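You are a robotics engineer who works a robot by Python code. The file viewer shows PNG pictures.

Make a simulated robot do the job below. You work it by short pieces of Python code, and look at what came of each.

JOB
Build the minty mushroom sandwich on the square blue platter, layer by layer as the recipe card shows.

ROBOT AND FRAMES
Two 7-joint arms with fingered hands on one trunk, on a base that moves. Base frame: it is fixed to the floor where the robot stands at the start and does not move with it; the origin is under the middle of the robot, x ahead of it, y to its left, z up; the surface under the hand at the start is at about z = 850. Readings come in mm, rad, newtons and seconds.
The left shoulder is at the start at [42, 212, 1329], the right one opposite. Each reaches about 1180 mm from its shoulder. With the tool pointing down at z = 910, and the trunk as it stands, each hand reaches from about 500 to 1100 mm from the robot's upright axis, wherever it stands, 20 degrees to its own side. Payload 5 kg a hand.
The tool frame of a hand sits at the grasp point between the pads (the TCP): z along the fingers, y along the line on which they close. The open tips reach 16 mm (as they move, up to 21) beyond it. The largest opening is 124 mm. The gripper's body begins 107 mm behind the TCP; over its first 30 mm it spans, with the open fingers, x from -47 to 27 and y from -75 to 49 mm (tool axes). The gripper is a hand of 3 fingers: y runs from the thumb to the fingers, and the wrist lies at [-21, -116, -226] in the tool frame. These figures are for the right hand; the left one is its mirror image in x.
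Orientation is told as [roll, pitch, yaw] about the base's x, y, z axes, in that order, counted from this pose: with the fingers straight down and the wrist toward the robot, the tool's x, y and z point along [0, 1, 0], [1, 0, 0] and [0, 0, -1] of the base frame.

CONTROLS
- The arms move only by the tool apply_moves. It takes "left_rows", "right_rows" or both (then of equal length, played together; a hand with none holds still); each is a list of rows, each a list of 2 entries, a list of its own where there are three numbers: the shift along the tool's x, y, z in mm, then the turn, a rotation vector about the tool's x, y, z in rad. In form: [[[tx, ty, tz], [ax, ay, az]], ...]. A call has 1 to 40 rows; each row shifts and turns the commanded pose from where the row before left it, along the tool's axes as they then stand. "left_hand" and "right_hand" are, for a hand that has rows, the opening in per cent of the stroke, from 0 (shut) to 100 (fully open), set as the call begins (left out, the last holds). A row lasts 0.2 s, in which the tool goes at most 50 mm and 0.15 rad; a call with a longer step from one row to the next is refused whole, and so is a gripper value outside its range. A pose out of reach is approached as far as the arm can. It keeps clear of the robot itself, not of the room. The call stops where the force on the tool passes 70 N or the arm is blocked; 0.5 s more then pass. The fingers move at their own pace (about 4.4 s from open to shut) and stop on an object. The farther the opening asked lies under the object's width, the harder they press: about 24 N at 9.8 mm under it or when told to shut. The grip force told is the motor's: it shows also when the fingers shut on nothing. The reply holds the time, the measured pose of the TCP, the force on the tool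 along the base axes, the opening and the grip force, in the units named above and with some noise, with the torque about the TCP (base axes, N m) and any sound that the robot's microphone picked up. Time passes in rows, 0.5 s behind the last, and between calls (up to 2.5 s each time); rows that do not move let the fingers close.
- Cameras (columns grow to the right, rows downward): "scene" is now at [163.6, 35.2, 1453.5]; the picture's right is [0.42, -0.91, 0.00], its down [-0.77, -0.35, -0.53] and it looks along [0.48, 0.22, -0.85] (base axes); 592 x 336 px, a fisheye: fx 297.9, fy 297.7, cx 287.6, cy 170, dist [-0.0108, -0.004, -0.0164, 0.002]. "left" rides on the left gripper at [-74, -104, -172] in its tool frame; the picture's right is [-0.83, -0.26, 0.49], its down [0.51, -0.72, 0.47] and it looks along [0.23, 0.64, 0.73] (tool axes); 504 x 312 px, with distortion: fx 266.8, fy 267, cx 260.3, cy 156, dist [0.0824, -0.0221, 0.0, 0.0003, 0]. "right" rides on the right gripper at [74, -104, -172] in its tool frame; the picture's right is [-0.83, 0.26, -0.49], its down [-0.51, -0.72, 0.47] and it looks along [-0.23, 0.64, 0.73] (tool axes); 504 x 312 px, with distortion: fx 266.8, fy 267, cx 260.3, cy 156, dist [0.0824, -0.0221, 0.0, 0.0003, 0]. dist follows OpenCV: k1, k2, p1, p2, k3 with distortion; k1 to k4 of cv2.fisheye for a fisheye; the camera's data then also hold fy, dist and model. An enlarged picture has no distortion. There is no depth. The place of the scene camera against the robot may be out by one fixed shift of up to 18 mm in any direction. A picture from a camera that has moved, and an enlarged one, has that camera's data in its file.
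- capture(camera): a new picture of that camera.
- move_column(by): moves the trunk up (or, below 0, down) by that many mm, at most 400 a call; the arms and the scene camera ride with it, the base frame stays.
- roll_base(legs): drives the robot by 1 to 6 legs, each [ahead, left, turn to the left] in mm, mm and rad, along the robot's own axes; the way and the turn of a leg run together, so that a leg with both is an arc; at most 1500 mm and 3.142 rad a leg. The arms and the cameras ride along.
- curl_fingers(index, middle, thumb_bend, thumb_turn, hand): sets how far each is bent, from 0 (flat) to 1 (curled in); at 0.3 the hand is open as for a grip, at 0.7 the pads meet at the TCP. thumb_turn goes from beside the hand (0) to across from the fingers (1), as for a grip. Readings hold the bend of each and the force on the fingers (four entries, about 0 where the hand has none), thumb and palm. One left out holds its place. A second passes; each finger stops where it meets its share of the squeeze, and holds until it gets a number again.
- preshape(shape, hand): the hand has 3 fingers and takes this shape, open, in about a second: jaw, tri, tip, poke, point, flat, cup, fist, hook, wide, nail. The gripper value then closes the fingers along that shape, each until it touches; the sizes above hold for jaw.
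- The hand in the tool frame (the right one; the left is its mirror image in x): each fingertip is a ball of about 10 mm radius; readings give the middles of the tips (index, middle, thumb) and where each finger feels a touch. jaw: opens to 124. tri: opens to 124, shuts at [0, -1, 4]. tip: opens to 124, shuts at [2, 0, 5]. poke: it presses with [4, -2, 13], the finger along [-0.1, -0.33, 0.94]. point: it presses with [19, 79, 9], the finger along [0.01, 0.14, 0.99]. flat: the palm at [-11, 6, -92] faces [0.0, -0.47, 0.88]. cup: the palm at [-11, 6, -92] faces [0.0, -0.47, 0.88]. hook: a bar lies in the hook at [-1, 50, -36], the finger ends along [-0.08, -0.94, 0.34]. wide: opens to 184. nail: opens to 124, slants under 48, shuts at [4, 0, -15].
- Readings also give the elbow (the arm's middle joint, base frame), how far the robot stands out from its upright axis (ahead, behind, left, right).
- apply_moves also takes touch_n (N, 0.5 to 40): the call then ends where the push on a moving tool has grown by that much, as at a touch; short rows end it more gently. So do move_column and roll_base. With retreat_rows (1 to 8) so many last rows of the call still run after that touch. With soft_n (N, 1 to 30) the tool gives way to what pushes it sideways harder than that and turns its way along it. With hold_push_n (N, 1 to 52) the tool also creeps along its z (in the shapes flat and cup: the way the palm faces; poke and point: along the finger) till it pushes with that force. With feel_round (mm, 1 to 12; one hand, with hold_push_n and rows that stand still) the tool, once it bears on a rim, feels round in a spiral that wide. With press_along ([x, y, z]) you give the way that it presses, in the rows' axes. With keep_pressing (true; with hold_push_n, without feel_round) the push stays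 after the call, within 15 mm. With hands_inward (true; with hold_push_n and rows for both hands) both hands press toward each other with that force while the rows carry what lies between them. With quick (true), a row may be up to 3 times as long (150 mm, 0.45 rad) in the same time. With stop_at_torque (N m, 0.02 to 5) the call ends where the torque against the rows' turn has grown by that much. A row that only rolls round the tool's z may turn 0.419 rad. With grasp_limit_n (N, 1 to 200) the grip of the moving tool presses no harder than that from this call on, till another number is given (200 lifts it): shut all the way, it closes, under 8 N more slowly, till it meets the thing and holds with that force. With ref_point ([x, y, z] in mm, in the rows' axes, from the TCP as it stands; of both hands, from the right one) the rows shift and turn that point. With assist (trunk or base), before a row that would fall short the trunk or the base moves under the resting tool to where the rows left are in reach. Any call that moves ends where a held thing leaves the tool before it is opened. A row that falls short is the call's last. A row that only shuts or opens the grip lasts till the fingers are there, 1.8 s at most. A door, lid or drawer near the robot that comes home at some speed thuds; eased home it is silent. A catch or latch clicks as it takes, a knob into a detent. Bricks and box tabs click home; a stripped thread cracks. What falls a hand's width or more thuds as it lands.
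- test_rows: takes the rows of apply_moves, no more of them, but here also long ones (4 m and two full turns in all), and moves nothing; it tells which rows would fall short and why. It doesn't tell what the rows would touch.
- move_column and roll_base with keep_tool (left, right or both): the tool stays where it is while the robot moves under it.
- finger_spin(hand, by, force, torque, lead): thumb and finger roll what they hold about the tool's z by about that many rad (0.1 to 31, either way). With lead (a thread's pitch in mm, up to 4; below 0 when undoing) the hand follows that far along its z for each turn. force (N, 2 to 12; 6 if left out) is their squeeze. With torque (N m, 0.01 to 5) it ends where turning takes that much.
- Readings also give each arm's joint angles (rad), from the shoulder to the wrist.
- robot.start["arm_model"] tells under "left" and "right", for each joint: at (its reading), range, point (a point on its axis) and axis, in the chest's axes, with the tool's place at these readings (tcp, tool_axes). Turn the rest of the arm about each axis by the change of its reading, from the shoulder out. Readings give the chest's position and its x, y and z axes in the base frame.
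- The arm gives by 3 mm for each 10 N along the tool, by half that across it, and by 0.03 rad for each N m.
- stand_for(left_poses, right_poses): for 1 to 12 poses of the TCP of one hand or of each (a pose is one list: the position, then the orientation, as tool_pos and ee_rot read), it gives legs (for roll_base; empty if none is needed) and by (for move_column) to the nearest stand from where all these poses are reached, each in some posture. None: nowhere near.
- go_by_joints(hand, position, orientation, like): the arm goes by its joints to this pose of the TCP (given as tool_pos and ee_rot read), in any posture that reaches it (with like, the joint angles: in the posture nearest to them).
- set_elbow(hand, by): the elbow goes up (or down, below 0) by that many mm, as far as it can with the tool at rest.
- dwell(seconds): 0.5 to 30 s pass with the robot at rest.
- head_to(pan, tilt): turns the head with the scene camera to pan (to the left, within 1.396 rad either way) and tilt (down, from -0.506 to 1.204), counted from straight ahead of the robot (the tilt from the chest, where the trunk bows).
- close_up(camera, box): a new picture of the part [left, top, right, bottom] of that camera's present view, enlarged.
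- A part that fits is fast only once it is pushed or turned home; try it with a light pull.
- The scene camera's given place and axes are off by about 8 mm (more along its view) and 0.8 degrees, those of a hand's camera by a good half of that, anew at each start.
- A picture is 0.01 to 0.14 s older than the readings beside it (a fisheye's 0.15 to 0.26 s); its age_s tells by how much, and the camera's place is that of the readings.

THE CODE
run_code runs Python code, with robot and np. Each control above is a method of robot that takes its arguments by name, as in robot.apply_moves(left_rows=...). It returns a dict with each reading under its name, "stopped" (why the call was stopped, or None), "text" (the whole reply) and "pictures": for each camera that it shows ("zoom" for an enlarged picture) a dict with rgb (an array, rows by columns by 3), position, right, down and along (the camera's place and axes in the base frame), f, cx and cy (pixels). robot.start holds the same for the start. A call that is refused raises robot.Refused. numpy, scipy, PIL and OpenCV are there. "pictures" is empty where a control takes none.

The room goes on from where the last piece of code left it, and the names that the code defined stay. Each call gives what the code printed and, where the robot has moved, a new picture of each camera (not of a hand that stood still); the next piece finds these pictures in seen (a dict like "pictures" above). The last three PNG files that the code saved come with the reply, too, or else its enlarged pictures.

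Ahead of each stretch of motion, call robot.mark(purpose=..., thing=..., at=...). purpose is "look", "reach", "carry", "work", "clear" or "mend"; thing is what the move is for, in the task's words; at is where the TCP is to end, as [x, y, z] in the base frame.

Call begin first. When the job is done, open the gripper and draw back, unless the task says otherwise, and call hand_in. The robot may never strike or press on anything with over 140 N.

Request:
begin()

```text
The code runs in /workdir/runs/start0.
t: 0.0
left_tool_pos: [638.7, 448.8, 1133.7]
left_ee_rot: [0.0, 0.001, 0.001]
left_force: [-0.7, -0.9, 0.8]
left_ft_torque: [-0.04, 0.0, 0.0]
left_gripper_width: 123.6
left_grasp_force: 0.1
left_shape: jaw
left_bend: [0.3, 0.3, 0.3, 0.97]
left_finger forces: [0.0, 0.1, 0.0, 0.0, 0.0, 0.0]
left_fingertips: [[-9.0, 70.7, 4.0], [16.1, 71.1, 5.0], [0.3, -72.6, 1.6]]
left_joint angles: [0.801, 0.613, 0.215, 2.03, 0.674, -1.916, 0.105]
left_elbow: [254.9, 492.8, 1005.2]
right_tool_pos: [690.7, -64.9, 1184.5]
right_ee_rot: [0.003, 0.0, -0.001]
right_force: [-0.4, 0.2, -0.1]
right_ft_torque: [0.02, -0.01, 0.01]
right_gripper_width: 123.5
right_grasp_force: 0.1
right_shape: jaw
right_bend: [0.3, 0.3, 0.3, 0.97]
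right_finger forces: [0.0, 0.1, 0.0, 0.1, 0.1, 0.0]
right_fingertips: [[9.1, 70.7, 4.0], [-16.6, 72.1, 5.3], [0.0, -71.5, 2.2]]
right_joint angles: [1.585, 0.627, -1.035, 2.014, -2.271, 1.758, -2.03]
right_elbow: [436.4, -466.7, 1230.5]
trunk travel left (down, up): [-514.0, 50.0]
robot x, y, heading: [-2.3, 3.6, -0.002]
stands out: [786.0, 260.0, 576.0, 558.0]
chest position: [22.7, -0.7, 1334.7]
chest axes: [[0.9547, 0.0, -0.2976], [0.0, 1.0, 0.0], [0.2976, 0.0, 0.9547]]
head pan, tilt: [0.431, 1.009]
at 0 s; pictures: scene, right, left
```

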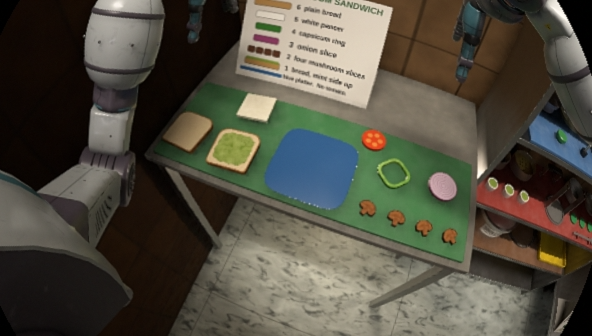

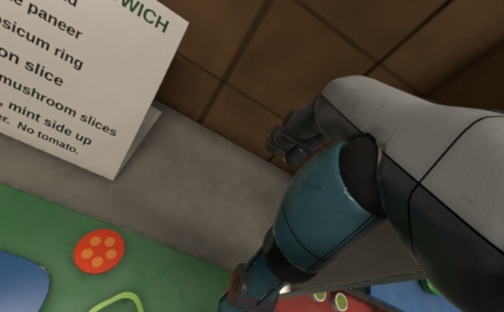

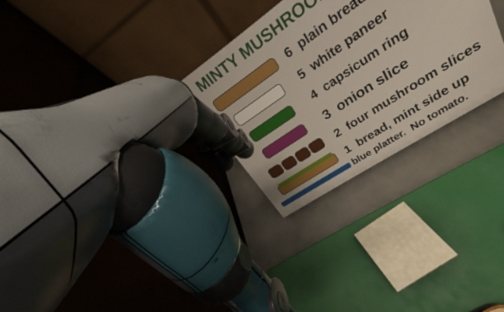

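```python
from PIL import Image
import cv2, json
print(robot.start.keys())
for k,v in robot.start['pictures'].items():
    print(k,{a:(b if a!='rgb' else b.shape) for a,b in v.items()})
print(json.dumps(robot.start['arm_model'],default=lambda x:np.array(x).tolist()))
def zoom(cam,box,name=None):
    r=robot.close_up(camera=cam,box=box)
    p=r['pictures']['zoom']
    if name: Image.fromarray(p['rgb']).save(name)
    return p
z1=zoom('scene',[225,0,405,115],'z1.png')
z2=zoom('scene',[150,80,300,185],'z2.png')
z3=zoom('scene',[335,120,485,255],'z3.png')
print({a:(b if a!='rgb' else b.shape) for a,b in z3.items()})
```

```text
dict_keys(['stopped', 'text', 't', 'left_tool_pos', 'left_ee_rot', 'left_force', 'left_ft_torque', 'left_gripper_width', 'left_grasp_force', 'left_shape', 'left_bend', 'left_finger forces', 'left_fingertips', 'left_joint angles', 'left_elbow', 'right_tool_pos', 'right_ee_rot', 'right_force', 'right_ft_torque', 'right_gripper_width', 'right_grasp_force', 'right_shape', 'right_bend', 'right_finger forces', 'right_fingertips', 'right_joint angles', 'right_elbow', 'trunk travel left (down, up)', 'robot x, y, heading', 'stands out', 'chest position', 'chest axes', 'head pan, tilt', 'pictures', 'arm_model'])
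scene {'position': array([ 163.6,   35.2, 1453.5]), 'right': array([ 0.4184, -0.9083,  0.    ]), 'down': array([-0.7687, -0.3541, -0.5327]), 'along': array([ 0.4838,  0.2229, -0.8463]), 'f': 297.9, 'cx': 287.6, 'cy': 170.0, 'fy': 297.7, 'dist': array([-0.0108, -0.004 , -0.0164,  0.002 ]), 'model': 'fisheye', 'age_s': 0.226, 'rgb': (336, 592, 3)}
right {'position': array([ 586.7,    7.3, 1357. ]), 'right': array([ 0.261 , -0.8312,  0.491 ]), 'down': array([-0.7222, -0.5056, -0.4721]), 'along': array([ 0.6406, -0.2314, -0.7322]), 'f': 266.8, 'cx': 260.3, 'cy': 156.0, 'fy': 267.0, 'dist': array([ 0.0824, -0.0221,  0.    ,  0.0003,  0.    ]), 'model': 'radial', 'age_s': 0.023, 'rgb': (312, 504, 3)}
left {'position': array([ 535.4,  373.8, 1303.9]), 'right': array([-0.2619, -0.8298, -0.4928]), 'down': array([-0.7217,  0.5073, -0.4708]), 'along': array([ 0.6407,  0.2323, -0.7318]), 'f': 266.8, 'cx': 260.3, 'cy': 156.0, 'fy': 267.0, 'dist': array([ 0.0824, -0.0221,  0.    ,  0.0003,  0.    ]), 'model': 'radial', 'age_s': 0.023, 'rgb': (312, 504, 3)}
{"left": {"at": [0.80023, 0.61226, 0.21433, 2.02999, 0.67335, -1.9162, 0.10542], "range": [[-1.15192, 2.96706], [-0.40143, 2.56563], [-2.56563, 2.56563], [0.03491, 2.51327], [-2.86234, 2.86234], [-2.00713, 2.00713], [-3.00197, 3.00197]], "point": [[20.0, 127.9, 0.0], [20.0, 211.7, 0.0], [104.3, 294.2, -81.8], [322.2, 492.9, -244.4], [388.9, 500.2, -115.0], [470.3, 470.6, 172.5], [515.0, 470.6, 140.4]], "axis": [[0.0, -1.0, 0.0], [0.6965, 0.0, 0.7176], [-0.5873, -0.5747, 0.57], [0.5511, -0.7997, -0.2385], [-0.2712, 0.0987, -0.9575], [-0.0614, -0.9945, -0.0851], [-0.812, 0.0002, 0.5837]], "slides": [false, false, false, false, false, false, false], "tcp": [647.9, 449.2, -8.4], "tool_axes": [[-0.0001, 1.0, -0.0003], [0.9548, 0.0002, 0.2972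], [0.2972, -0.0003, -0.9548]]}, "right": {"at": [1.58424, 0.62675, -1.03515, 2.01411, -2.26998, 1.7579, -2.02912], "range": [[-1.15192, 2.96706], [-0.40143, 2.56563], [-2.56563, 2.56563], [0.03491, 2.51327], [-2.86234, 2.86234], [-2.00713, 2.00713], [-3.00197, 3.00197]], "point": [[20.0, -128.0, 0.0], [20.0, -211.7, 0.0], [136.2, -295.9, 1.6], [425.3, -467.3, 23.8], [473.6, -351.2, 97.4], [504.3, -86.7, 236.3], [549.0, -86.6, 204.2]], "axis": [[0.0, -1.0, 0.0], [0.0134, 0.0, -0.9999], [0.8098, -0.5866, 0.0109], [-0.3109, -0.4134, 0.8559], [0.1021, 0.8807, 0.4625], [-0.5232, 0.4429, -0.7281], [0.8123, 0.0009, -0.5832]], "slides": [false, false, false, false, false, false, false], "tcp": [682.0, -65.1, 55.5], "tool_axes": [[-0.0004, 1.0, 0.0009], [0.9546, 0.0001, 0.2978], [0.2978, 0.001, -0.9546]]}}
{'position': array([ 163.6,   35.2, 1453.5]), 'right': array([ 0.4184, -0.9083,  0.    ]), 'down': array([-0.7687, -0.3541, -0.5327]), 'along': array([ 0.4838,  0.2229, -0.8463]), 'f': 899.4, 'cx': -144.8, 'cy': 228.2, 'age_s': 0.226, 'rgb': (592, 592, 3)}
at 0 s; pictures: z1.png, z2.png, z3.png
```

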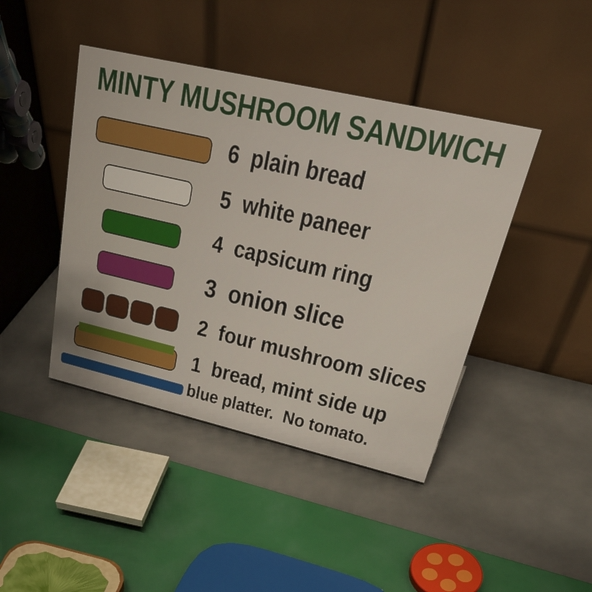

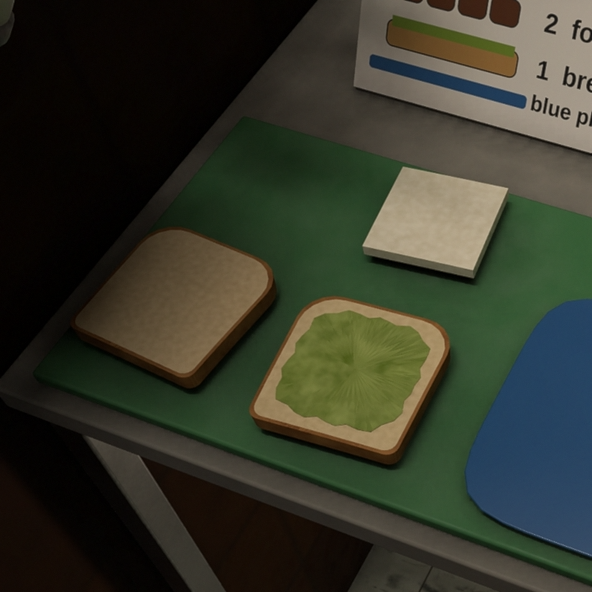

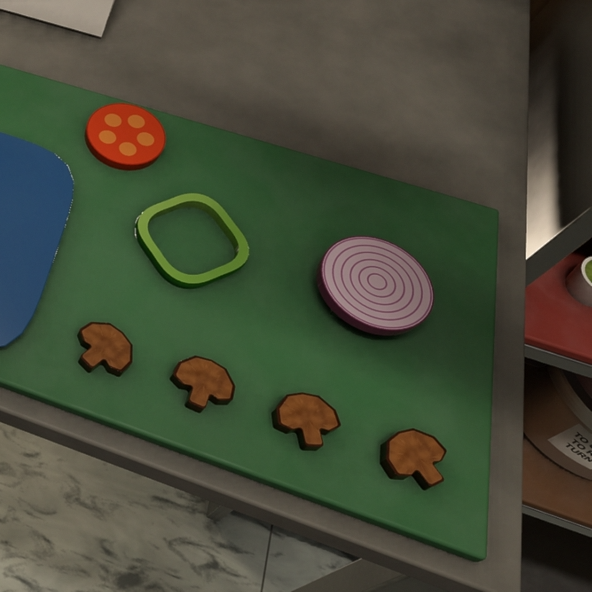

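```python
def ray(p,u,v):
    f=p['f']; fy=p.get('fy',f)
    K=np.array([[f,0,p['cx']],[0,fy,p['cy']],[0,0,1.]])
    pt=np.array([[[u,v]]],float)
    if p.get('model')=='fisheye':
        x,y=cv2.fisheye.undistortPoints(pt,K,np.array(p['dist']))[0,0]
    elif p.get('model')=='radial':
        x,y=cv2.undistortPoints(pt,K,np.array(p['dist']))[0,0]
    else:
        x,y=(u-p['cx'])/f,(v-p['cy'])/fy
    d=np.array(p['right'])*x+np.array(p['down'])*y+np.array(p['along'])
    return np.array(p['position'],float),d/np.linalg.norm(d)
def onz(p,u,v,z):
    o,d=ray(p,u,v); return o+d*(z-o[2])/d[2]
def tri(*obs):
    A=np.zeros((3,3));b=np.zeros(3);rs=[]
    for p,u,v in obs:
        o,d=ray(p,u,v);M=np.eye(3)-np.outer(d,d);A+=M;b+=M@o;rs.append((o,M))
    x=np.linalg.solve(A,b)
    return x,[float(np.linalg.norm(M@(x-o))) for o,M in rs]
def proj(p,X):
    X=np.atleast_2d(np.array(X,float))-np.array(p['position'])
    c=np.stack([X@p['right'],X@p['down'],X@p['along']],1)
    f=p['f']; fy=p.get('fy',f)
    K=np.array([[f,0,p['cx']],[0,fy,p['cy']],[0,0,1.]])
    if p.get('model')=='fisheye':
        return cv2.fisheye.projectPoints(c[None],np.zeros(3),np.zeros(3),K,np.array(p['dist']))[0][0]
    d=np.array(p['dist']) if p.get('model')=='radial' else np.zeros(5)
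    return cv2.projectPoints(c,np.zeros(3),np.zeros(3),K,d)[0][:,0]
np.set_printoptions(precision=1,suppress=True)
zl=zoom('left',[340,185,470,305],'zl.png')
zr=zoom('right',[30,160,180,310],'zr.png')
z4=zoom('scene',[255,110,375,225],'z4.png')
for z in (zl,zr,z4): print({a:(b if a!='rgb' else b.shape) for a,b in z.items()})
```

```text
{'position': array([ 535.4,  373.8, 1303.9]), 'right': array([-0.3, -0.8, -0.5]), 'down': array([-0.7,  0.5, -0.5]), 'along': array([ 0.6,  0.2, -0.7]), 'f': 713.3, 'cx': -120.9, 'cy': -74.7, 'age_s': 0.023, 'rgb': (313, 504, 3)}
{'position': array([ 586.7,    7.3, 1357. ]), 'right': array([ 0.3, -0.8,  0.5]), 'down': array([-0.7, -0.5, -0.5]), 'along': array([ 0.6, -0.2, -0.7]), 'f': 572.5, 'cx': 531.0, 'cy': -8.3, 'age_s': 0.023, 'rgb': (313, 504, 3)}
{'position': array([ 163.6,   35.2, 1453.5]), 'right': array([ 0.4, -0.9,  0. ]), 'down': array([-0.8, -0.4, -0.5]), 'along': array([ 0.5,  0.2, -0.8]), 'f': 1415.9, 'cx': 157.4, 'cy': 308.6, 'age_s': 0.226, 'rgb': (592, 592, 3)}
at 0 s; pictures: zl.png, zr.png, z4.png
```

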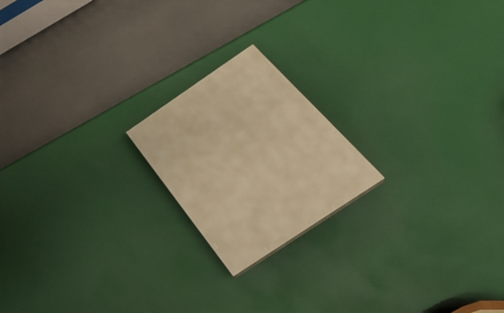

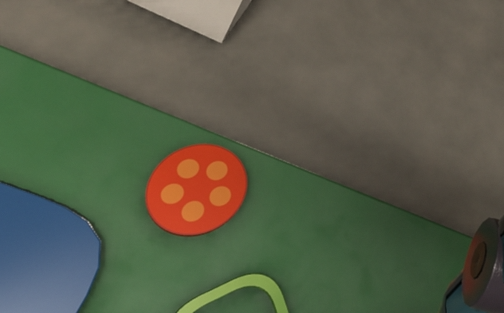

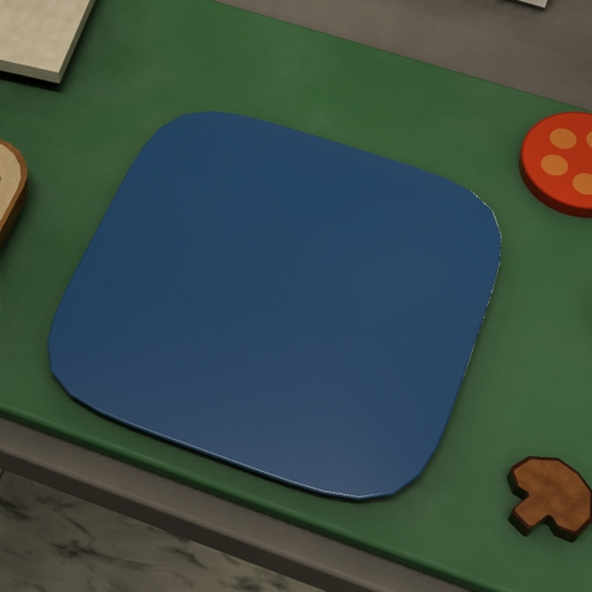

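```python
S0=robot.start['pictures']
for a,b in zip([(403,167),(508,187),(473,270),(363,245)],[(126,132),(253,44),(384,178),(233,276)]):
    print('paneer',tri((z2,*a),(zl,*b)), onz(z2,*a,866),onz(zl,*b,866))
print('tom',tri((z3,125,133),(zr,199,188)),onz(z3,125,133,866),onz(zr,199,188,866))
print('card',tri((z1,425,483),(zr,222,42)))
print('card L',tri((z1,49,377),(S0['left'],284,217)))
print('card TR',tri((z1,541,129),(S0['right'],189,22)))
print('card TL',tri((z1,80,45),(S0['left'],182,78)))
for n,p,pts in [('plain',z2,[(72,322),(192,383),(280,270),(165,222),(177,300)]),('mint',z2,[(248,414),(395,459),(455,326),(308,291),(353,370)]),('plate',z4,[(275,300),(100,230),(340,142),(475,340),(230,462)]),('mush',z3,[(105,346),(203,380),(307,416),(413,455)]),('onion',z3,[(377,281)]),('caps',z3,[(193,238)]),('board',z3,[(498,210),(485,555)]),('board',z2,[(244,117),(35,374)])]:
    print(n,[onz(p,*q,864).round(0).tolist() for q in pts])
```

```text
paneer (array([685.2, 408. , 862.9]), [7.001581521126025, 7.001581521126106]) [688.3 401.7 866. ] [679.1 412.6 866. ]
paneer (array([698.2, 320.8, 864.5]), [6.392251785668523, 6.3922517856683205]) [703.1 316.9 866. ] [692.5 325.3 866. ]
paneer (array([610.3, 307.3, 865.5]), [6.666877163779683, 6.66687716377962]) [615.6 303.1 866. ] [605.5 312.2 866. ]
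paneer (array([596.8, 393.4, 867.6]), [7.587269402644474, 7.587269402644608]) [603.2 388.9 866. ] [591.9 399.2 866. ]
tom (array([688.7,  33.1, 854.6]), [7.161895355416791, 7.161895355416801]) [677.3  26.2 866. ] [687.3  39.5 866. ]
card (array([799.7,  83.8, 844.7]), [8.739469761333693, 8.739469761333677])
card L (array([782.3, 514.9, 833.9]), [7.253010671594733, 7.2530106715945895])
card TR (array([ 919.1,   87.1, 1127.1]), [5.695632298645149, 5.695632298645084])
card TL (array([ 940.9,  517.3, 1104. ]), [1.0559517832070775, 1.0559517832072036])
plain [[454.0, 541.0, 864.0], [445.0, 433.0, 864.0], [558.0, 433.0, 864.0], [562.0, 539.0, 864.0], [502.0, 485.0, 864.0]]
mint [[440.0, 384.0, 864.0], [450.0, 276.0, 864.0], [565.0, 292.0, 864.0], [549.0, 404.0, 864.0], [501.0, 338.0, 864.0]]
plate [[529.0, 140.0, 864.0], [531.0, 237.0, 864.0], [636.0, 146.0, 864.0], [549.0, 43.0, 864.0], [439.0, 125.0, 864.0]]
mush [[485.0, -14.0, 864.0], [488.0, -83.0, 864.0], [492.0, -154.0, 864.0], [494.0, -223.0, 864.0]]
onion [[621.0, -183.0, 864.0]]
caps [[601.0, -49.0, 864.0]]
board [[727.0, -260.0, 864.0], [446.0, -272.0, 864.0]]
board [[687.0, 550.0, 864.0], [406.0, 535.0, 864.0]]
at 0 s; pictures: none, as the robot has not moved
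```

```python
zm12=zoom('scene',[352,188,412,238],'a.png')
zm34=zoom('scene',[408,205,466,255],'b.png')
zco=zoom('scene',[372,145,462,210],'c.png')
```

```text
at 0 s; pictures: a.png, b.png, c.png
```

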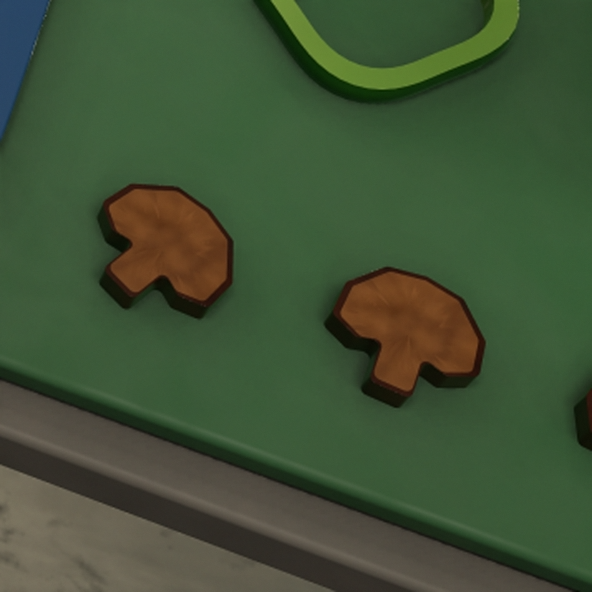

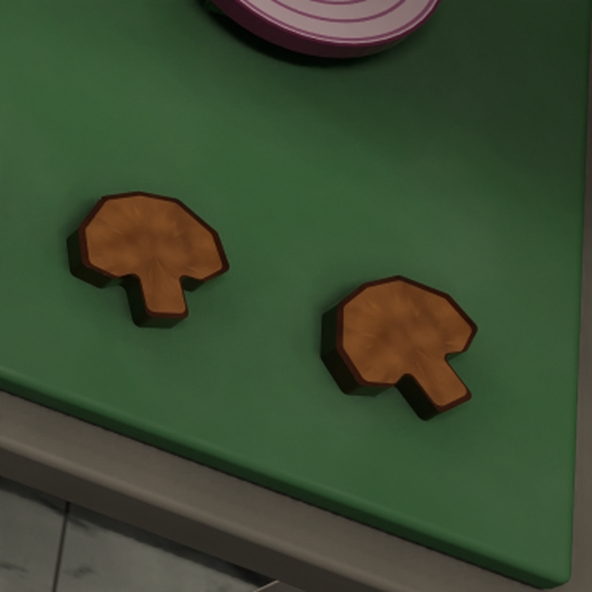

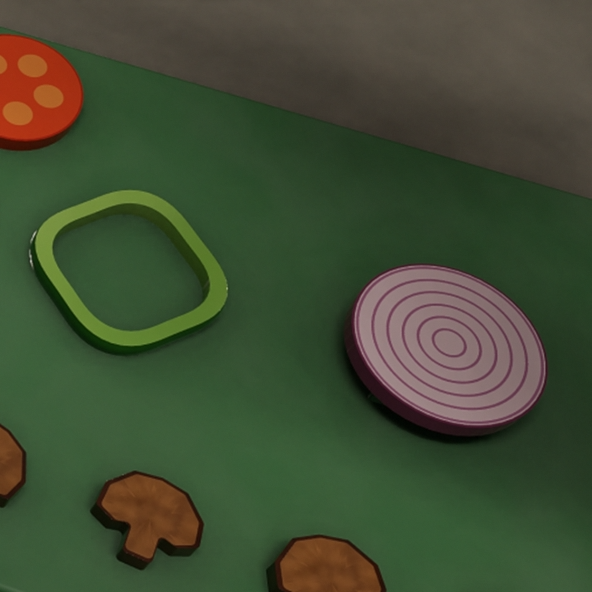

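```python
zb1=zoom('scene',[203,120,265,182],'a.png')
zb2=zoom('scene',[157,102,219,162],'b.png')
zp=zoom('scene',[230,82,284,132],'c.png')
```

```text
at 0 s; pictures: a.png, b.png, c.png
```

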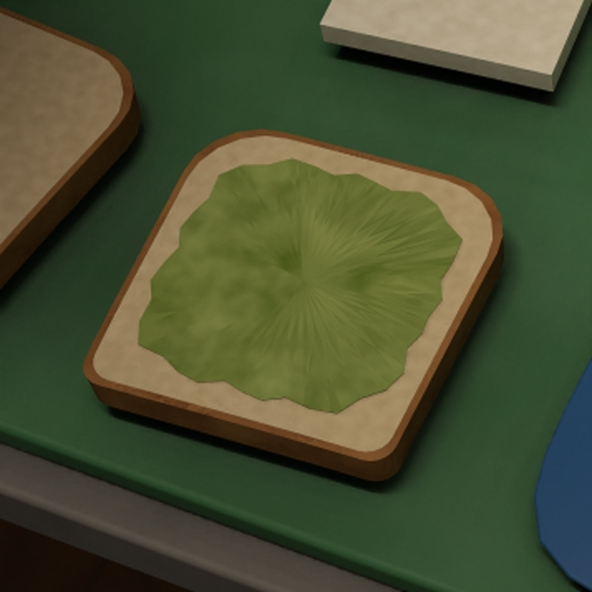

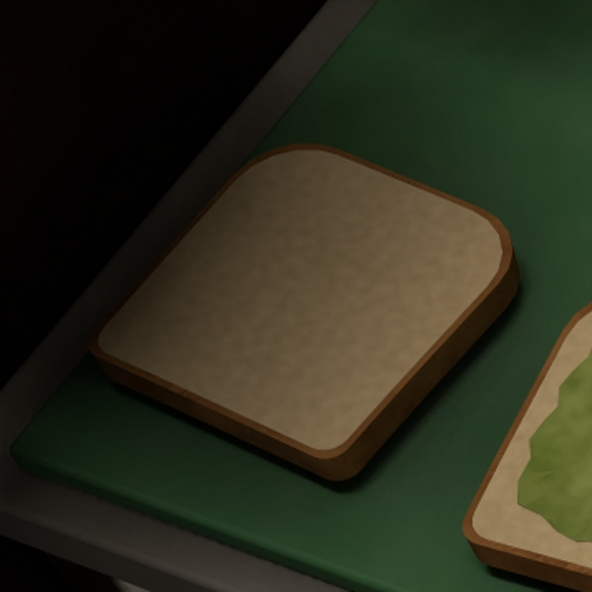

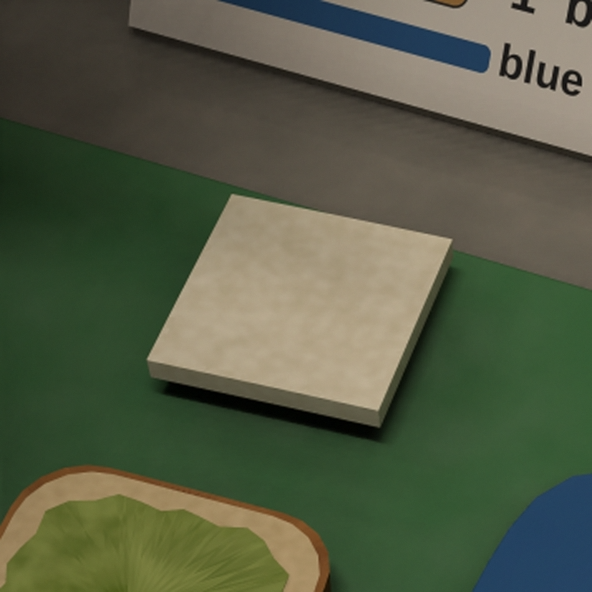

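```python
h1=zoom('scene',[430,0,520,90],'a.png')
h2=zoom('right',[240,90,350,180],'b.png')
h3=zoom('scene',[175,0,250,60],'c.png')
```

```text
at 0 s; pictures: a.png, b.png, c.png
```

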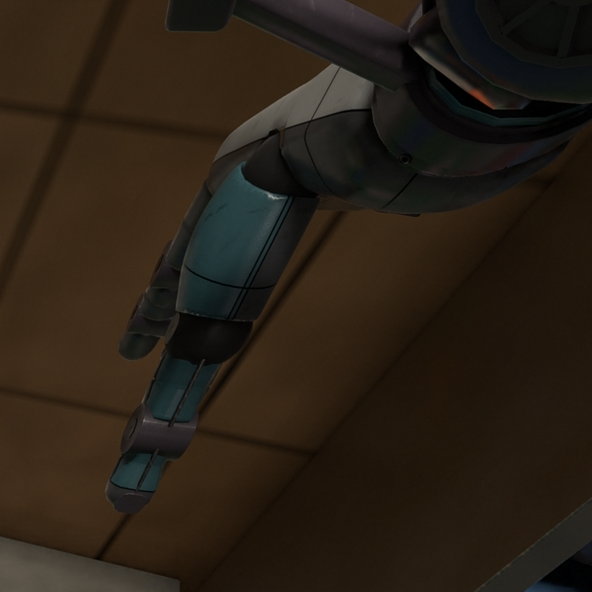

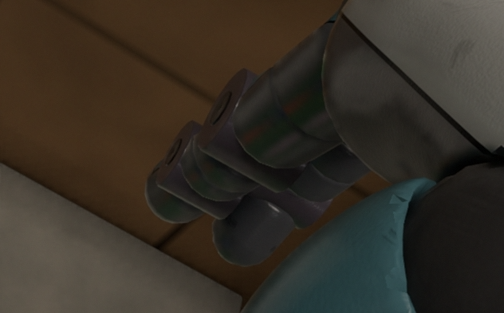

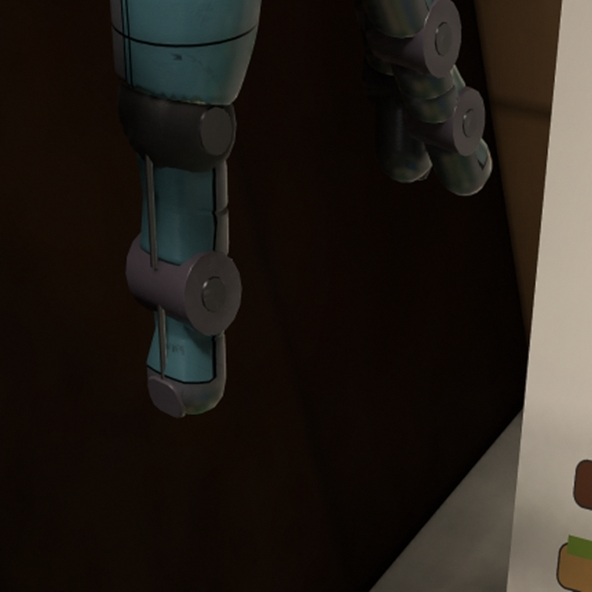

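```python
from scipy.spatial.transform import Rotation as Rot
R0=np.array([[0,1,0],[1,0,0],[0,0,-1.]]).T
def Rm(rpy): return Rot.from_euler('xyz',rpy).as_matrix()@R0
def tips(r,h):
    return np.array(r[h+'_tool_pos'])+np.array(r[h+'_fingertips'])@Rm(r[h+'_ee_rot']).T
st=robot.start
h4=zoom('left',[190,95,280,170],None)
from PIL import ImageDraw
def draw(p,pts,name,rad=None,gain=1.0,scale=1):
    im=Image.fromarray(np.clip(p['rgb'].astype(float)*gain,0,255).astype(np.uint8))
    if scale!=1: im=im.resize((im.width*scale,im.height*scale),Image.BICUBIC)
    d=ImageDraw.Draw(im)
    for X in pts:
        u,v=(proj(p,X)[0]+.5)*scale-.5
        r=3 if rad is None else scale*rad*p['f']/((np.array(X)-p['position'])@p['along'])
        d.ellipse([u-r,v-r,u+r,v+r],outline=(255,255,0)); d.point([u,v],fill=(255,0,0))
    im.save(name)
draw(h1,tips(st,'right'),'a.png',10,2);draw(h3,tips(st,'left'),'b.png',10,2)
draw(h2,tips(st,'right'),'t1.png',10,2);draw(h4,tips(st,'left'),'t2.png',10,2)
Image.fromarray(np.vstack([np.array(Image.open('t1.png')),np.array(Image.open('t2.png'))])).save('c.png')
import os; os.remove('t1.png');os.remove('t2.png')
for p,h in((h1,'right'),(h3,'left'),(h2,'right'),(h4,'left')): print(proj(p,tips(st,h)),p['f'])
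```

```text
[[108.8 330.8]
 [153.4 341.9]
 [102.5 469.1]] 835.3
[[430.1 145.5]
 [368.9 132.4]
 [155.4 350.5]] 1835.2
[[173.9 189.1]
 [246.9 235. ]
 [ 34.6 766.1]] 930.9
[[293.4 209.8]
 [207.7 266.3]
 [454.2 917.9]] 1116.3
at 0 s; pictures: a.png, b.png, c.png
```

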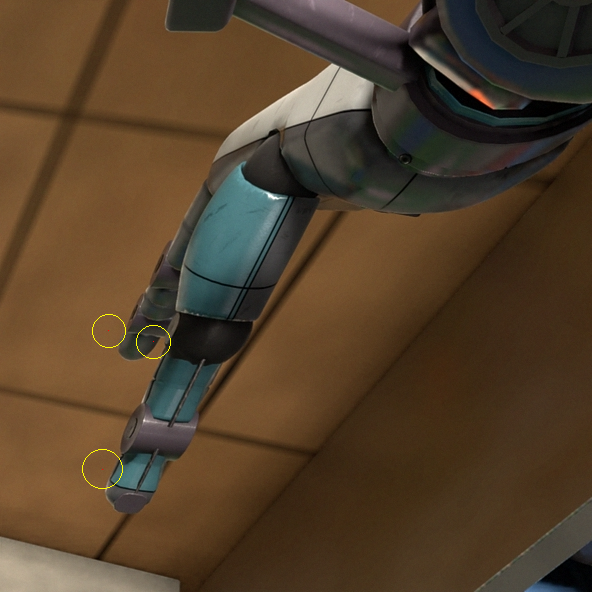

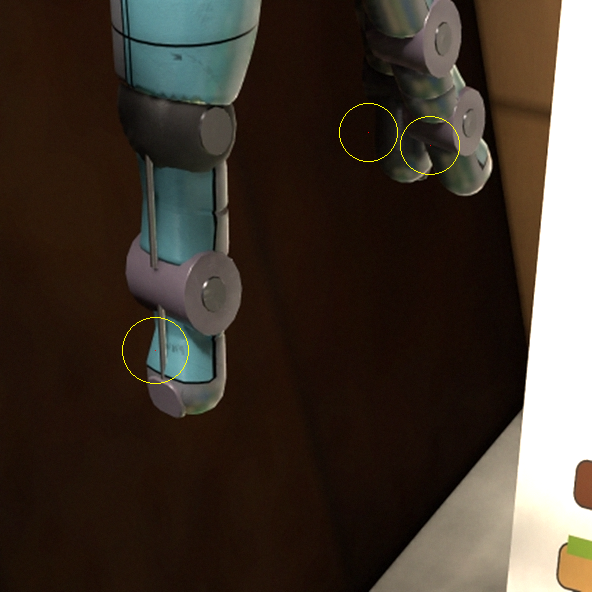

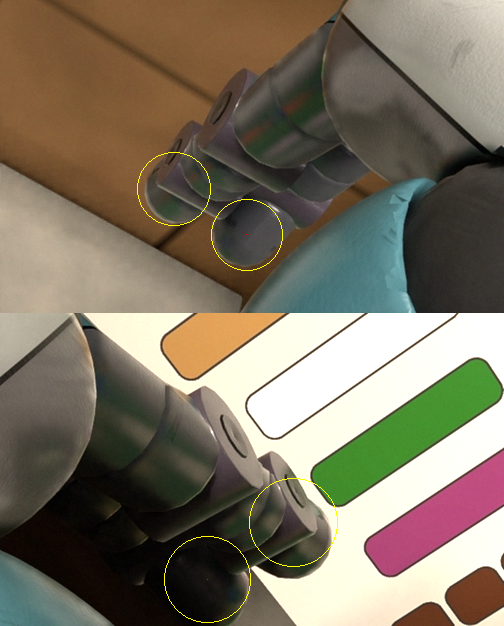

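```python
cl=[zoom('left',b) for b in ([180,20,340,150],[260,100,420,225],[370,20,500,140],[290,0,440,100])]
cr=[zoom('right',b) for b in ([0,70,150,190],[0,0,200,110])]
cs=[zoom('scene',b) for b in ([232,0,322,90],[300,0,395,110])]
# rectify to the card plane and match
O=np.array([790,515,850.]);ex=np.array([0,-1,0.]);ey=np.array([125,0,275.]);ey/=np.linalg.norm(ey)
def rect(p,O,ex,ey,W,H,s):
    uu,vv=np.meshgrid(np.arange(W),np.arange(H))
    X=O+uu[...,None]/s*ex+vv[...,None]/s*ey
    m=proj(p,X.reshape(-1,3)).reshape(H,W,2).astype(np.float32)
    return cv2.remap(p['rgb'],m[...,0],m[...,1],cv2.INTER_CUBIC),m
sift=cv2.SIFT_create()
def feats(p):
    im,m=rect(p,O+ey*330-ex*20,ex,-ey,940,700,2)
    k,d=sift.detectAndCompute(cv2.cvtColor(im,cv2.COLOR_RGB2GRAY),None)
    P=np.array([q.pt for q in k],np.float32)
    uv=cv2.remap(m,P[None,:,0],P[None,:,1],cv2.INTER_LINEAR)[0]
    return P,uv,d
F={id(p):feats(p) for p in cl+cr+cs}
pairs=[]
for A,na,B,nb in((cs,'scene',cl,'left'),(cs,'scene',cr,'right'),(cl,'left',cr,'right')):
    L=[]
    for a in A:
        for b in B:
            Pa,ua,da=F[id(a)];Pb,ub,db=F[id(b)]
            ms=[m for m,n in cv2.BFMatcher().knnMatch(da,db,k=2) if m.distance<.7*n.distance and np.linalg.norm(Pa[m.queryIdx]-Pb[m.trainIdx])<80]
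            if len(ms)<10: continue
            H,inl=cv2.findHomography(Pa[[m.queryIdx for m in ms]],Pb[[m.trainIdx for m in ms]],cv2.RANSAC,1.0)
            L+=[((na,a,*ua[m.queryIdx]),(nb,b,*ub[m.trainIdx])) for m,i in zip(ms,inl[:,0]) if i]
    print(na,nb,len(L))
    rng=np.random.default_rng(0)
    pairs+=[L[i] for i in rng.permutation(len(L))[:40]]
Image.fromarray(cl[1]['rgb']).save('a.png');Image.fromarray(cr[0]['rgb']).save('b.png')
```

```text
scene left 1545
scene right 477
left right 519
at 0 s; pictures: a.png, b.png
```

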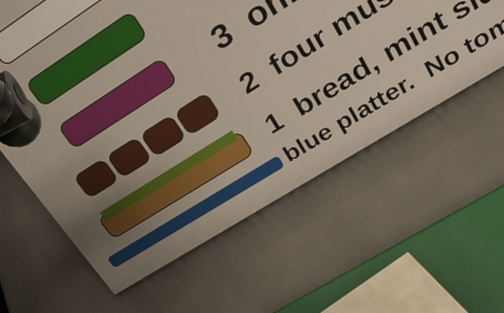

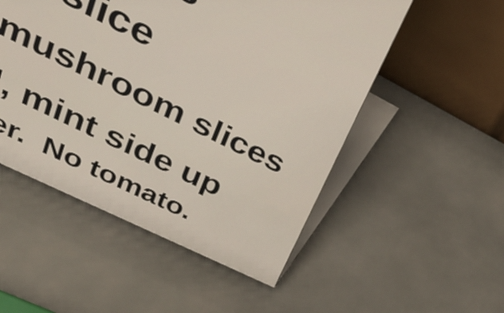

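```python
from scipy.optimize import least_squares
names=['scene','left','right']
def cor(p,c):
    # c: shift (mm) and rotation (rad) in the camera's own axes
    A=np.stack([p['right'],p['down'],p['along']],1)
    U,_,Vt=np.linalg.svd(A);A=U@Vt
    B=A@Rot.from_rotvec(c[3:]).as_matrix()
    q=dict(p);q['position']=np.array(p['position'])+A@c[:3];q['right'],q['down'],q['along']=B.T
    return q
man=[(('scene',zp,*a),('left',zl,*b)) for a,b in zip([(232,194),(453,239),(379,411),(147,360)],[(126,132),(253,44),(384,178),(233,276)])]
man+=[(('scene',z3,*a),('right',zr,*b)) for a,b in zip([(113,120),(136,121),(145,139),(128,149),(108,137)],[(188,168),(217,170),(220,196),(192,211),(172,193)])]
man+=[(('scene',z1,425,483),('right',cr[0],275,287)),(('scene',z1,49,377),('left',cl[1],115,294))]
tR,tL=tips(st,'right'),tips(st,'left')
known=[('scene',h1,136,344,tR[0]),('scene',h1,128,493,tR[2]),('scene',h3,464,168,tL[0]),('scene',h3,405,156,tL[1]),('scene',h3,189,384,tL[2]),
('right',h2,175,195,tR[0]),('right',h2,244,235,tR[1]),('left',h4,293,228,tL[0]),('left',h4,205,280,tL[1])]
def prep(o):
    n,p,u,v=o[:4];q=cor(p,np.zeros(6));A=np.stack([q['right'],q['down'],q['along']],1);oo,d=ray(q,u,v)
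    return names.index(n),oo,A,A.T@d
def fit(pairs,man,known,extra=None):
    PP=[(prep(a),prep(b),w) for L,w in((pairs,1.0),(man,.5)) for a,b in L];KK=[(prep(k),k[4],k[5] if len(k)>5 else 1.5) for k in known]
    def res(x):
        C=x.reshape(3,6);Rs=[Rot.from_rotvec(c[3:]).as_matrix() for c in C]
        def rr(t): i,o,A,d=t;return o+A@C[i,:3],A@Rs[i]@d
        r=[]
        for a,b,w in PP:
            (o1,d1),(o2,d2)=rr(a),rr(b);n=np.cross(d1,d2);r.append((o2-o1)@n/np.linalg.norm(n)/w)
        for k,X,w in KK:
            o,d=rr(k);r+=list(np.cross(X-o,d)/w)
        r+=list(C[0]/[10,10,12,.012,.012,.012])+list(C[1]/[3,3,4,.006,.006,.006])+list(C[2]/[3,3,4,.006,.006,.006])
        return np.array(r)
    s=least_squares(res,np.zeros(18),x_scale=[1,1,1,.002,.002,.002]*3)
    return dict(zip(names,s.x.reshape(3,6))),s
CAL,s=fit(pairs,man,known)
for n in names: print(n,CAL[n][:3],np.degrees(CAL[n][3:]).round(2).tolist())
print(s.fun)
C=lambda p,n='scene':cor(p,CAL[n])
for a,b in man: print(tri((C(a[1],a[0]),*a[2:]),(C(b[1],b[0]),*b[2:])))
def top(p,x0,x1,y0,y1,z,s=4,gain=1.5,step=10):
    # x up, y to the left
    im,_=rect(p,np.array([x1,y1,z],float),np.array([0,-1.,0]),np.array([-1.,0,0]),int((y1-y0)*s),int((x1-x0)*s),s)
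    im=Image.fromarray(np.clip(im*float(gain),0,255).astype(np.uint8));d=ImageDraw.Draw(im,'RGBA')
    for x in range(int(np.ceil(x0/step)*step),int(x1),step):
        d.line([0,(x1-x)*s,im.width,(x1-x)*s],fill=(255,255,255,70 if x%50==0 else 30))
        if x%(2*step)==0:d.text((0,(x1-x)*s-5),str(x),fill=(255,255,0,255))
    for y in range(int(np.ceil(y0/step)*step),int(y1),step):
        d.line([(y1-y)*s,0,(y1-y)*s,im.height],fill=(255,255,255,70 if y%50==0 else 30))
        if y%(2*step)==0:d.text(((y1-y)*s-8,0),str(y),fill=(255,255,0,255))
    return im
top(C(z2),400,720,260,580,868,3).save('a.png')
top(C(z3),420,720,-270,70,864,3).save('b.png')
top(C(z4),400,660,20,280,862,3).save('c.png')
```

```text
scene [ -3.5 -14.5   3. ] [-0.32, -0.64, -0.25]
left [ 0.2 -3.1  2.1] [0.14, -0.16, -0.4]
right [ 0.1 -0.4 -6.7] [-0.04, -0.13, -0.26]
[-0.1 -0.2 -0.   0.   0.  -0.1  0.   0.  -0.4 -0.  -0.3  0.2  0.1  0.1
 -0.1  0.1  0.2  0.  -0.3  0.  -0.3 -0.2  0.2  0.1  0.1  0.1  0.1  0.
  0.1 -0.  -0.1 -0.2  0.1 -0.1 -0.1 -0.1 -0.  -0.3 -0.1  0.  -0.1 -0.2
  0.2 -0.1 -0.2 -0.2  0.1 -0.2 -0.2  0.  -0.  -0.1  0.2 -0.1 -0.2  0.4
 -0.2  0.2 -0.2  0.  -0.2 -0.1 -0.2 -0.1 -0.2  0.2  0.1 -0.3 -0.1 -0.
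 -0.3 -0.2 -0.1  0.1 -0.1 -0.1 -0.2 -0.2  0.1  0.3  0.3  0.2  0.   0.1
 -0.  -0.1  0.1  0.1  0.1 -0.  -0.   0.   0.1  0.   0.1 -0.   0.1  0.1
 -0.1  0.   0.3 -0.2  0.  -0.1 -0.  -0.1  0.2  0.1 -0.3  0.2  0.1  0.
  0.  -0.2  0.2 -0.  -0.2  0.1  0.  -0.  -0.1  0.1  0.4 -0.2 -0.2 -0.7
 -1.   0.7  0.8  1.4  0.3 -0.  -0.4  0.1  0.1  0.9 -0.1  0.1 -0.3 -0.2
 -0.3 -0.1 -0.6 -0.3  0.4  0.1 -0.2  0.6 -0.4  0.3  0.   0.3  0.3  0.1
  0.4  0.4 -0.5  0.1 -0.4 -1.4  0.3 -0.5 -0.9 -0.4  0.1 -1.   0.5  0.4
 -0.5 -1.2  0.  -0.1 -1.7 -0.1 -0.4 -0.8]
(array([679.2, 409.4, 882.6]), [0.03365470914334407, 0.03365470914342449])
(array([692.7, 325.3, 882.7]), [0.037230531875779974, 0.03723053187572062])
(array([609. , 312.2, 882.2]), [0.09008092213443394, 0.09008092213443228])
(array([595.3, 396. , 882.9]), [0.043841269158534785, 0.04384126915864556])
(array([691.4,  55.4, 868.6]), [0.05099837811258461, 0.05099837811256994])
(array([698.2,  37.6, 868.8]), [0.18413786289682413, 0.18413786289682602])
(array([683.2,  25.7, 868.6]), [0.25976149911788426, 0.25976149911790747])
(array([666.9,  35.8, 869.2]), [0.18654870938683948, 0.1865487093868151])
(array([672.3,  54.2, 868.8]), [0.20108177796803545, 0.20108177796802273])
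(array([793.7,  92.5, 853.2]), [0.340498556203357, 0.3404985562034288])
(array([770.9, 513.2, 854.8]), [0.08256313007069344, 0.08256313007067828])
at 0 s; pictures: a.png, b.png, c.png
```

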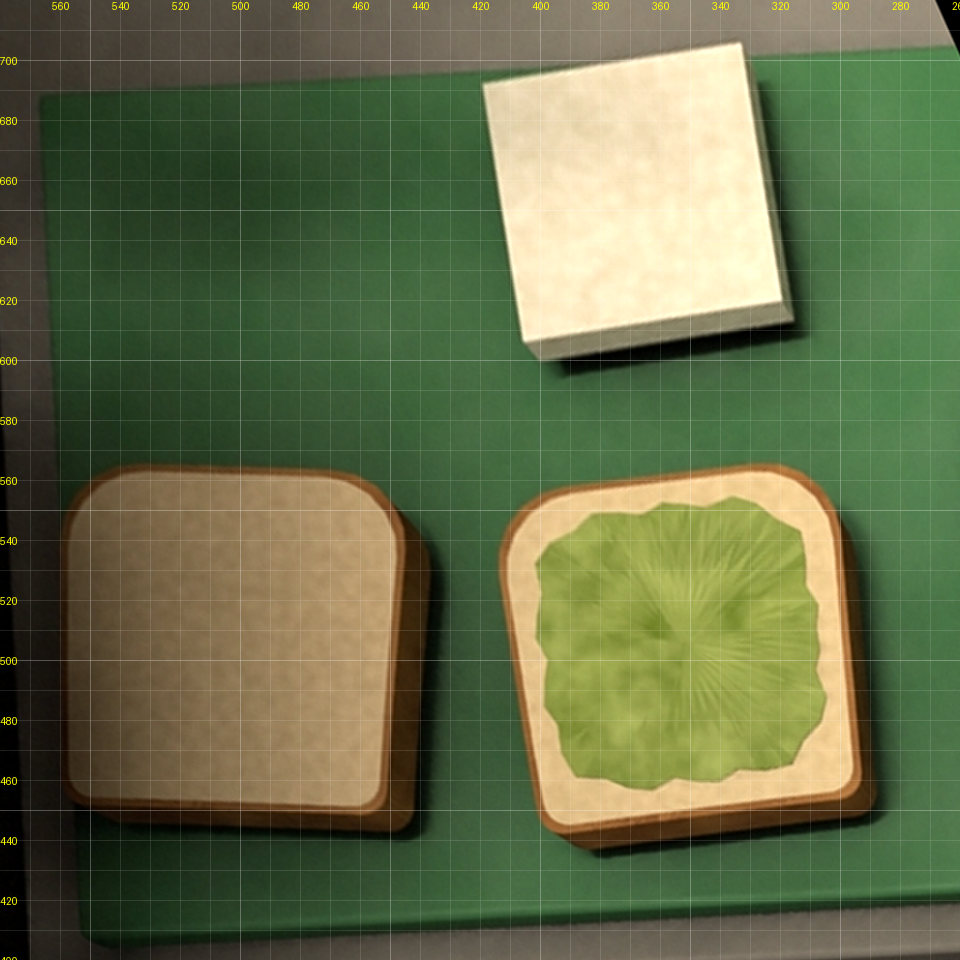

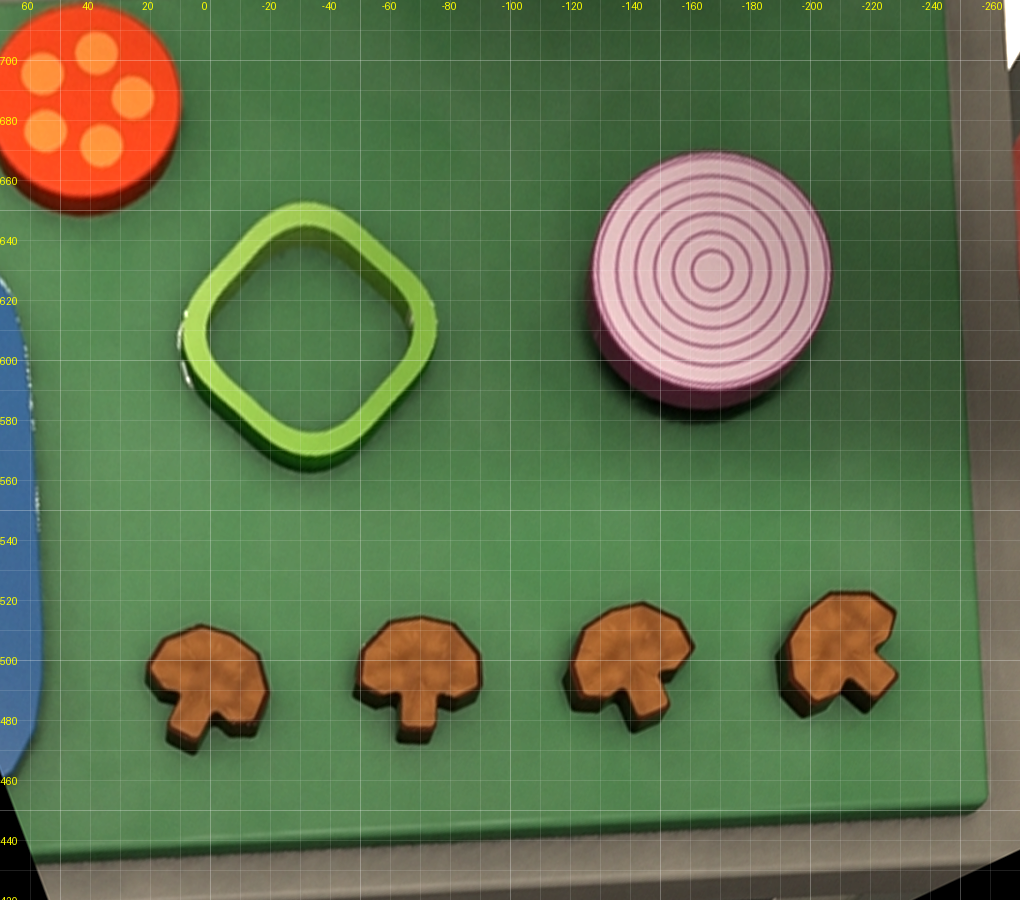

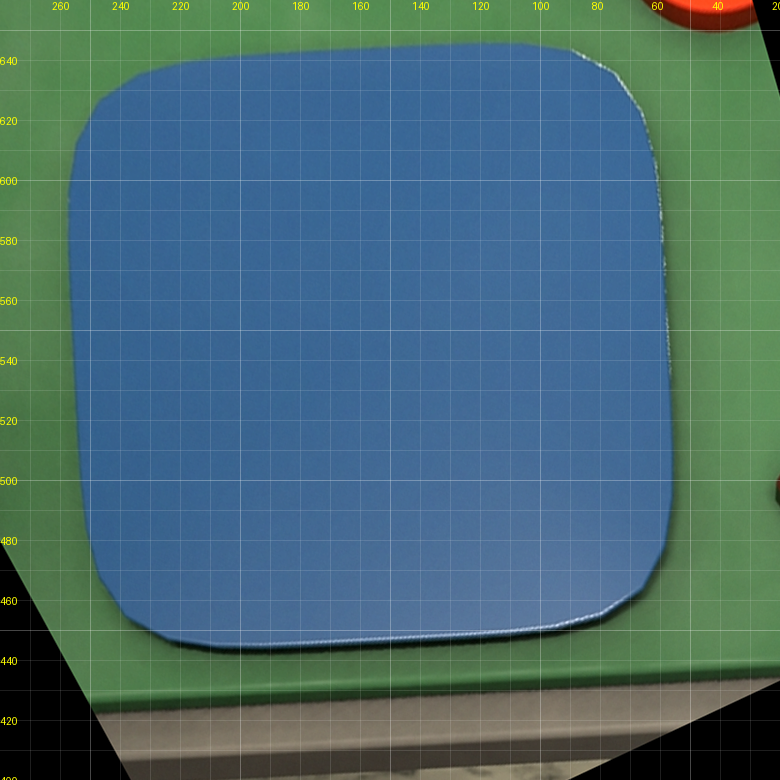

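```python
def gam(p,name,g=.5,scale=2):
    im=Image.fromarray((255*(p['rgb']/255.)**g).astype(np.uint8));im.resize((im.width*scale,im.height*scale),Image.BICUBIC).save(name)
gam(S0['scene'],'a.png')
zz=zoom('scene',[418,165,466,210]);gam(zz,'b.png',.5,1); zon=zz
gam(zp,'c.png',.5,1)
L=[[497,349,876,0,0,.12],[545,156,880,0,0,.04],[503,497,876,0,0,-.03],[644,361,885,0,0,.16],[545,156,980,0,0,0]]
Rr=[[490,0,870,0,0,0],[500,-208,870,0,0,0.7],[615,-160,880,0,0,0],[607,-33,870,0,0,.78],[545,156,900,0,0,.4]]
for kw in (dict(left_poses=L),dict(right_poses=Rr),dict(left_poses=L,right_poses=Rr)):
    print(robot.stand_for(**kw))
```

```text
{'stopped': None, 'text': 'legs: []\nby: 0.0', 'legs': [], 'by': 0.0, 'pictures': {}}
{'stopped': None, 'text': 'legs: []\nby: 0.0', 'legs': [], 'by': 0.0, 'pictures': {}}
{'stopped': None, 'text': 'legs: []\nby: 0.0', 'legs': [], 'by': 0.0, 'pictures': {}}
at 0 s; pictures: scene, a.png, b.png, c.png
```

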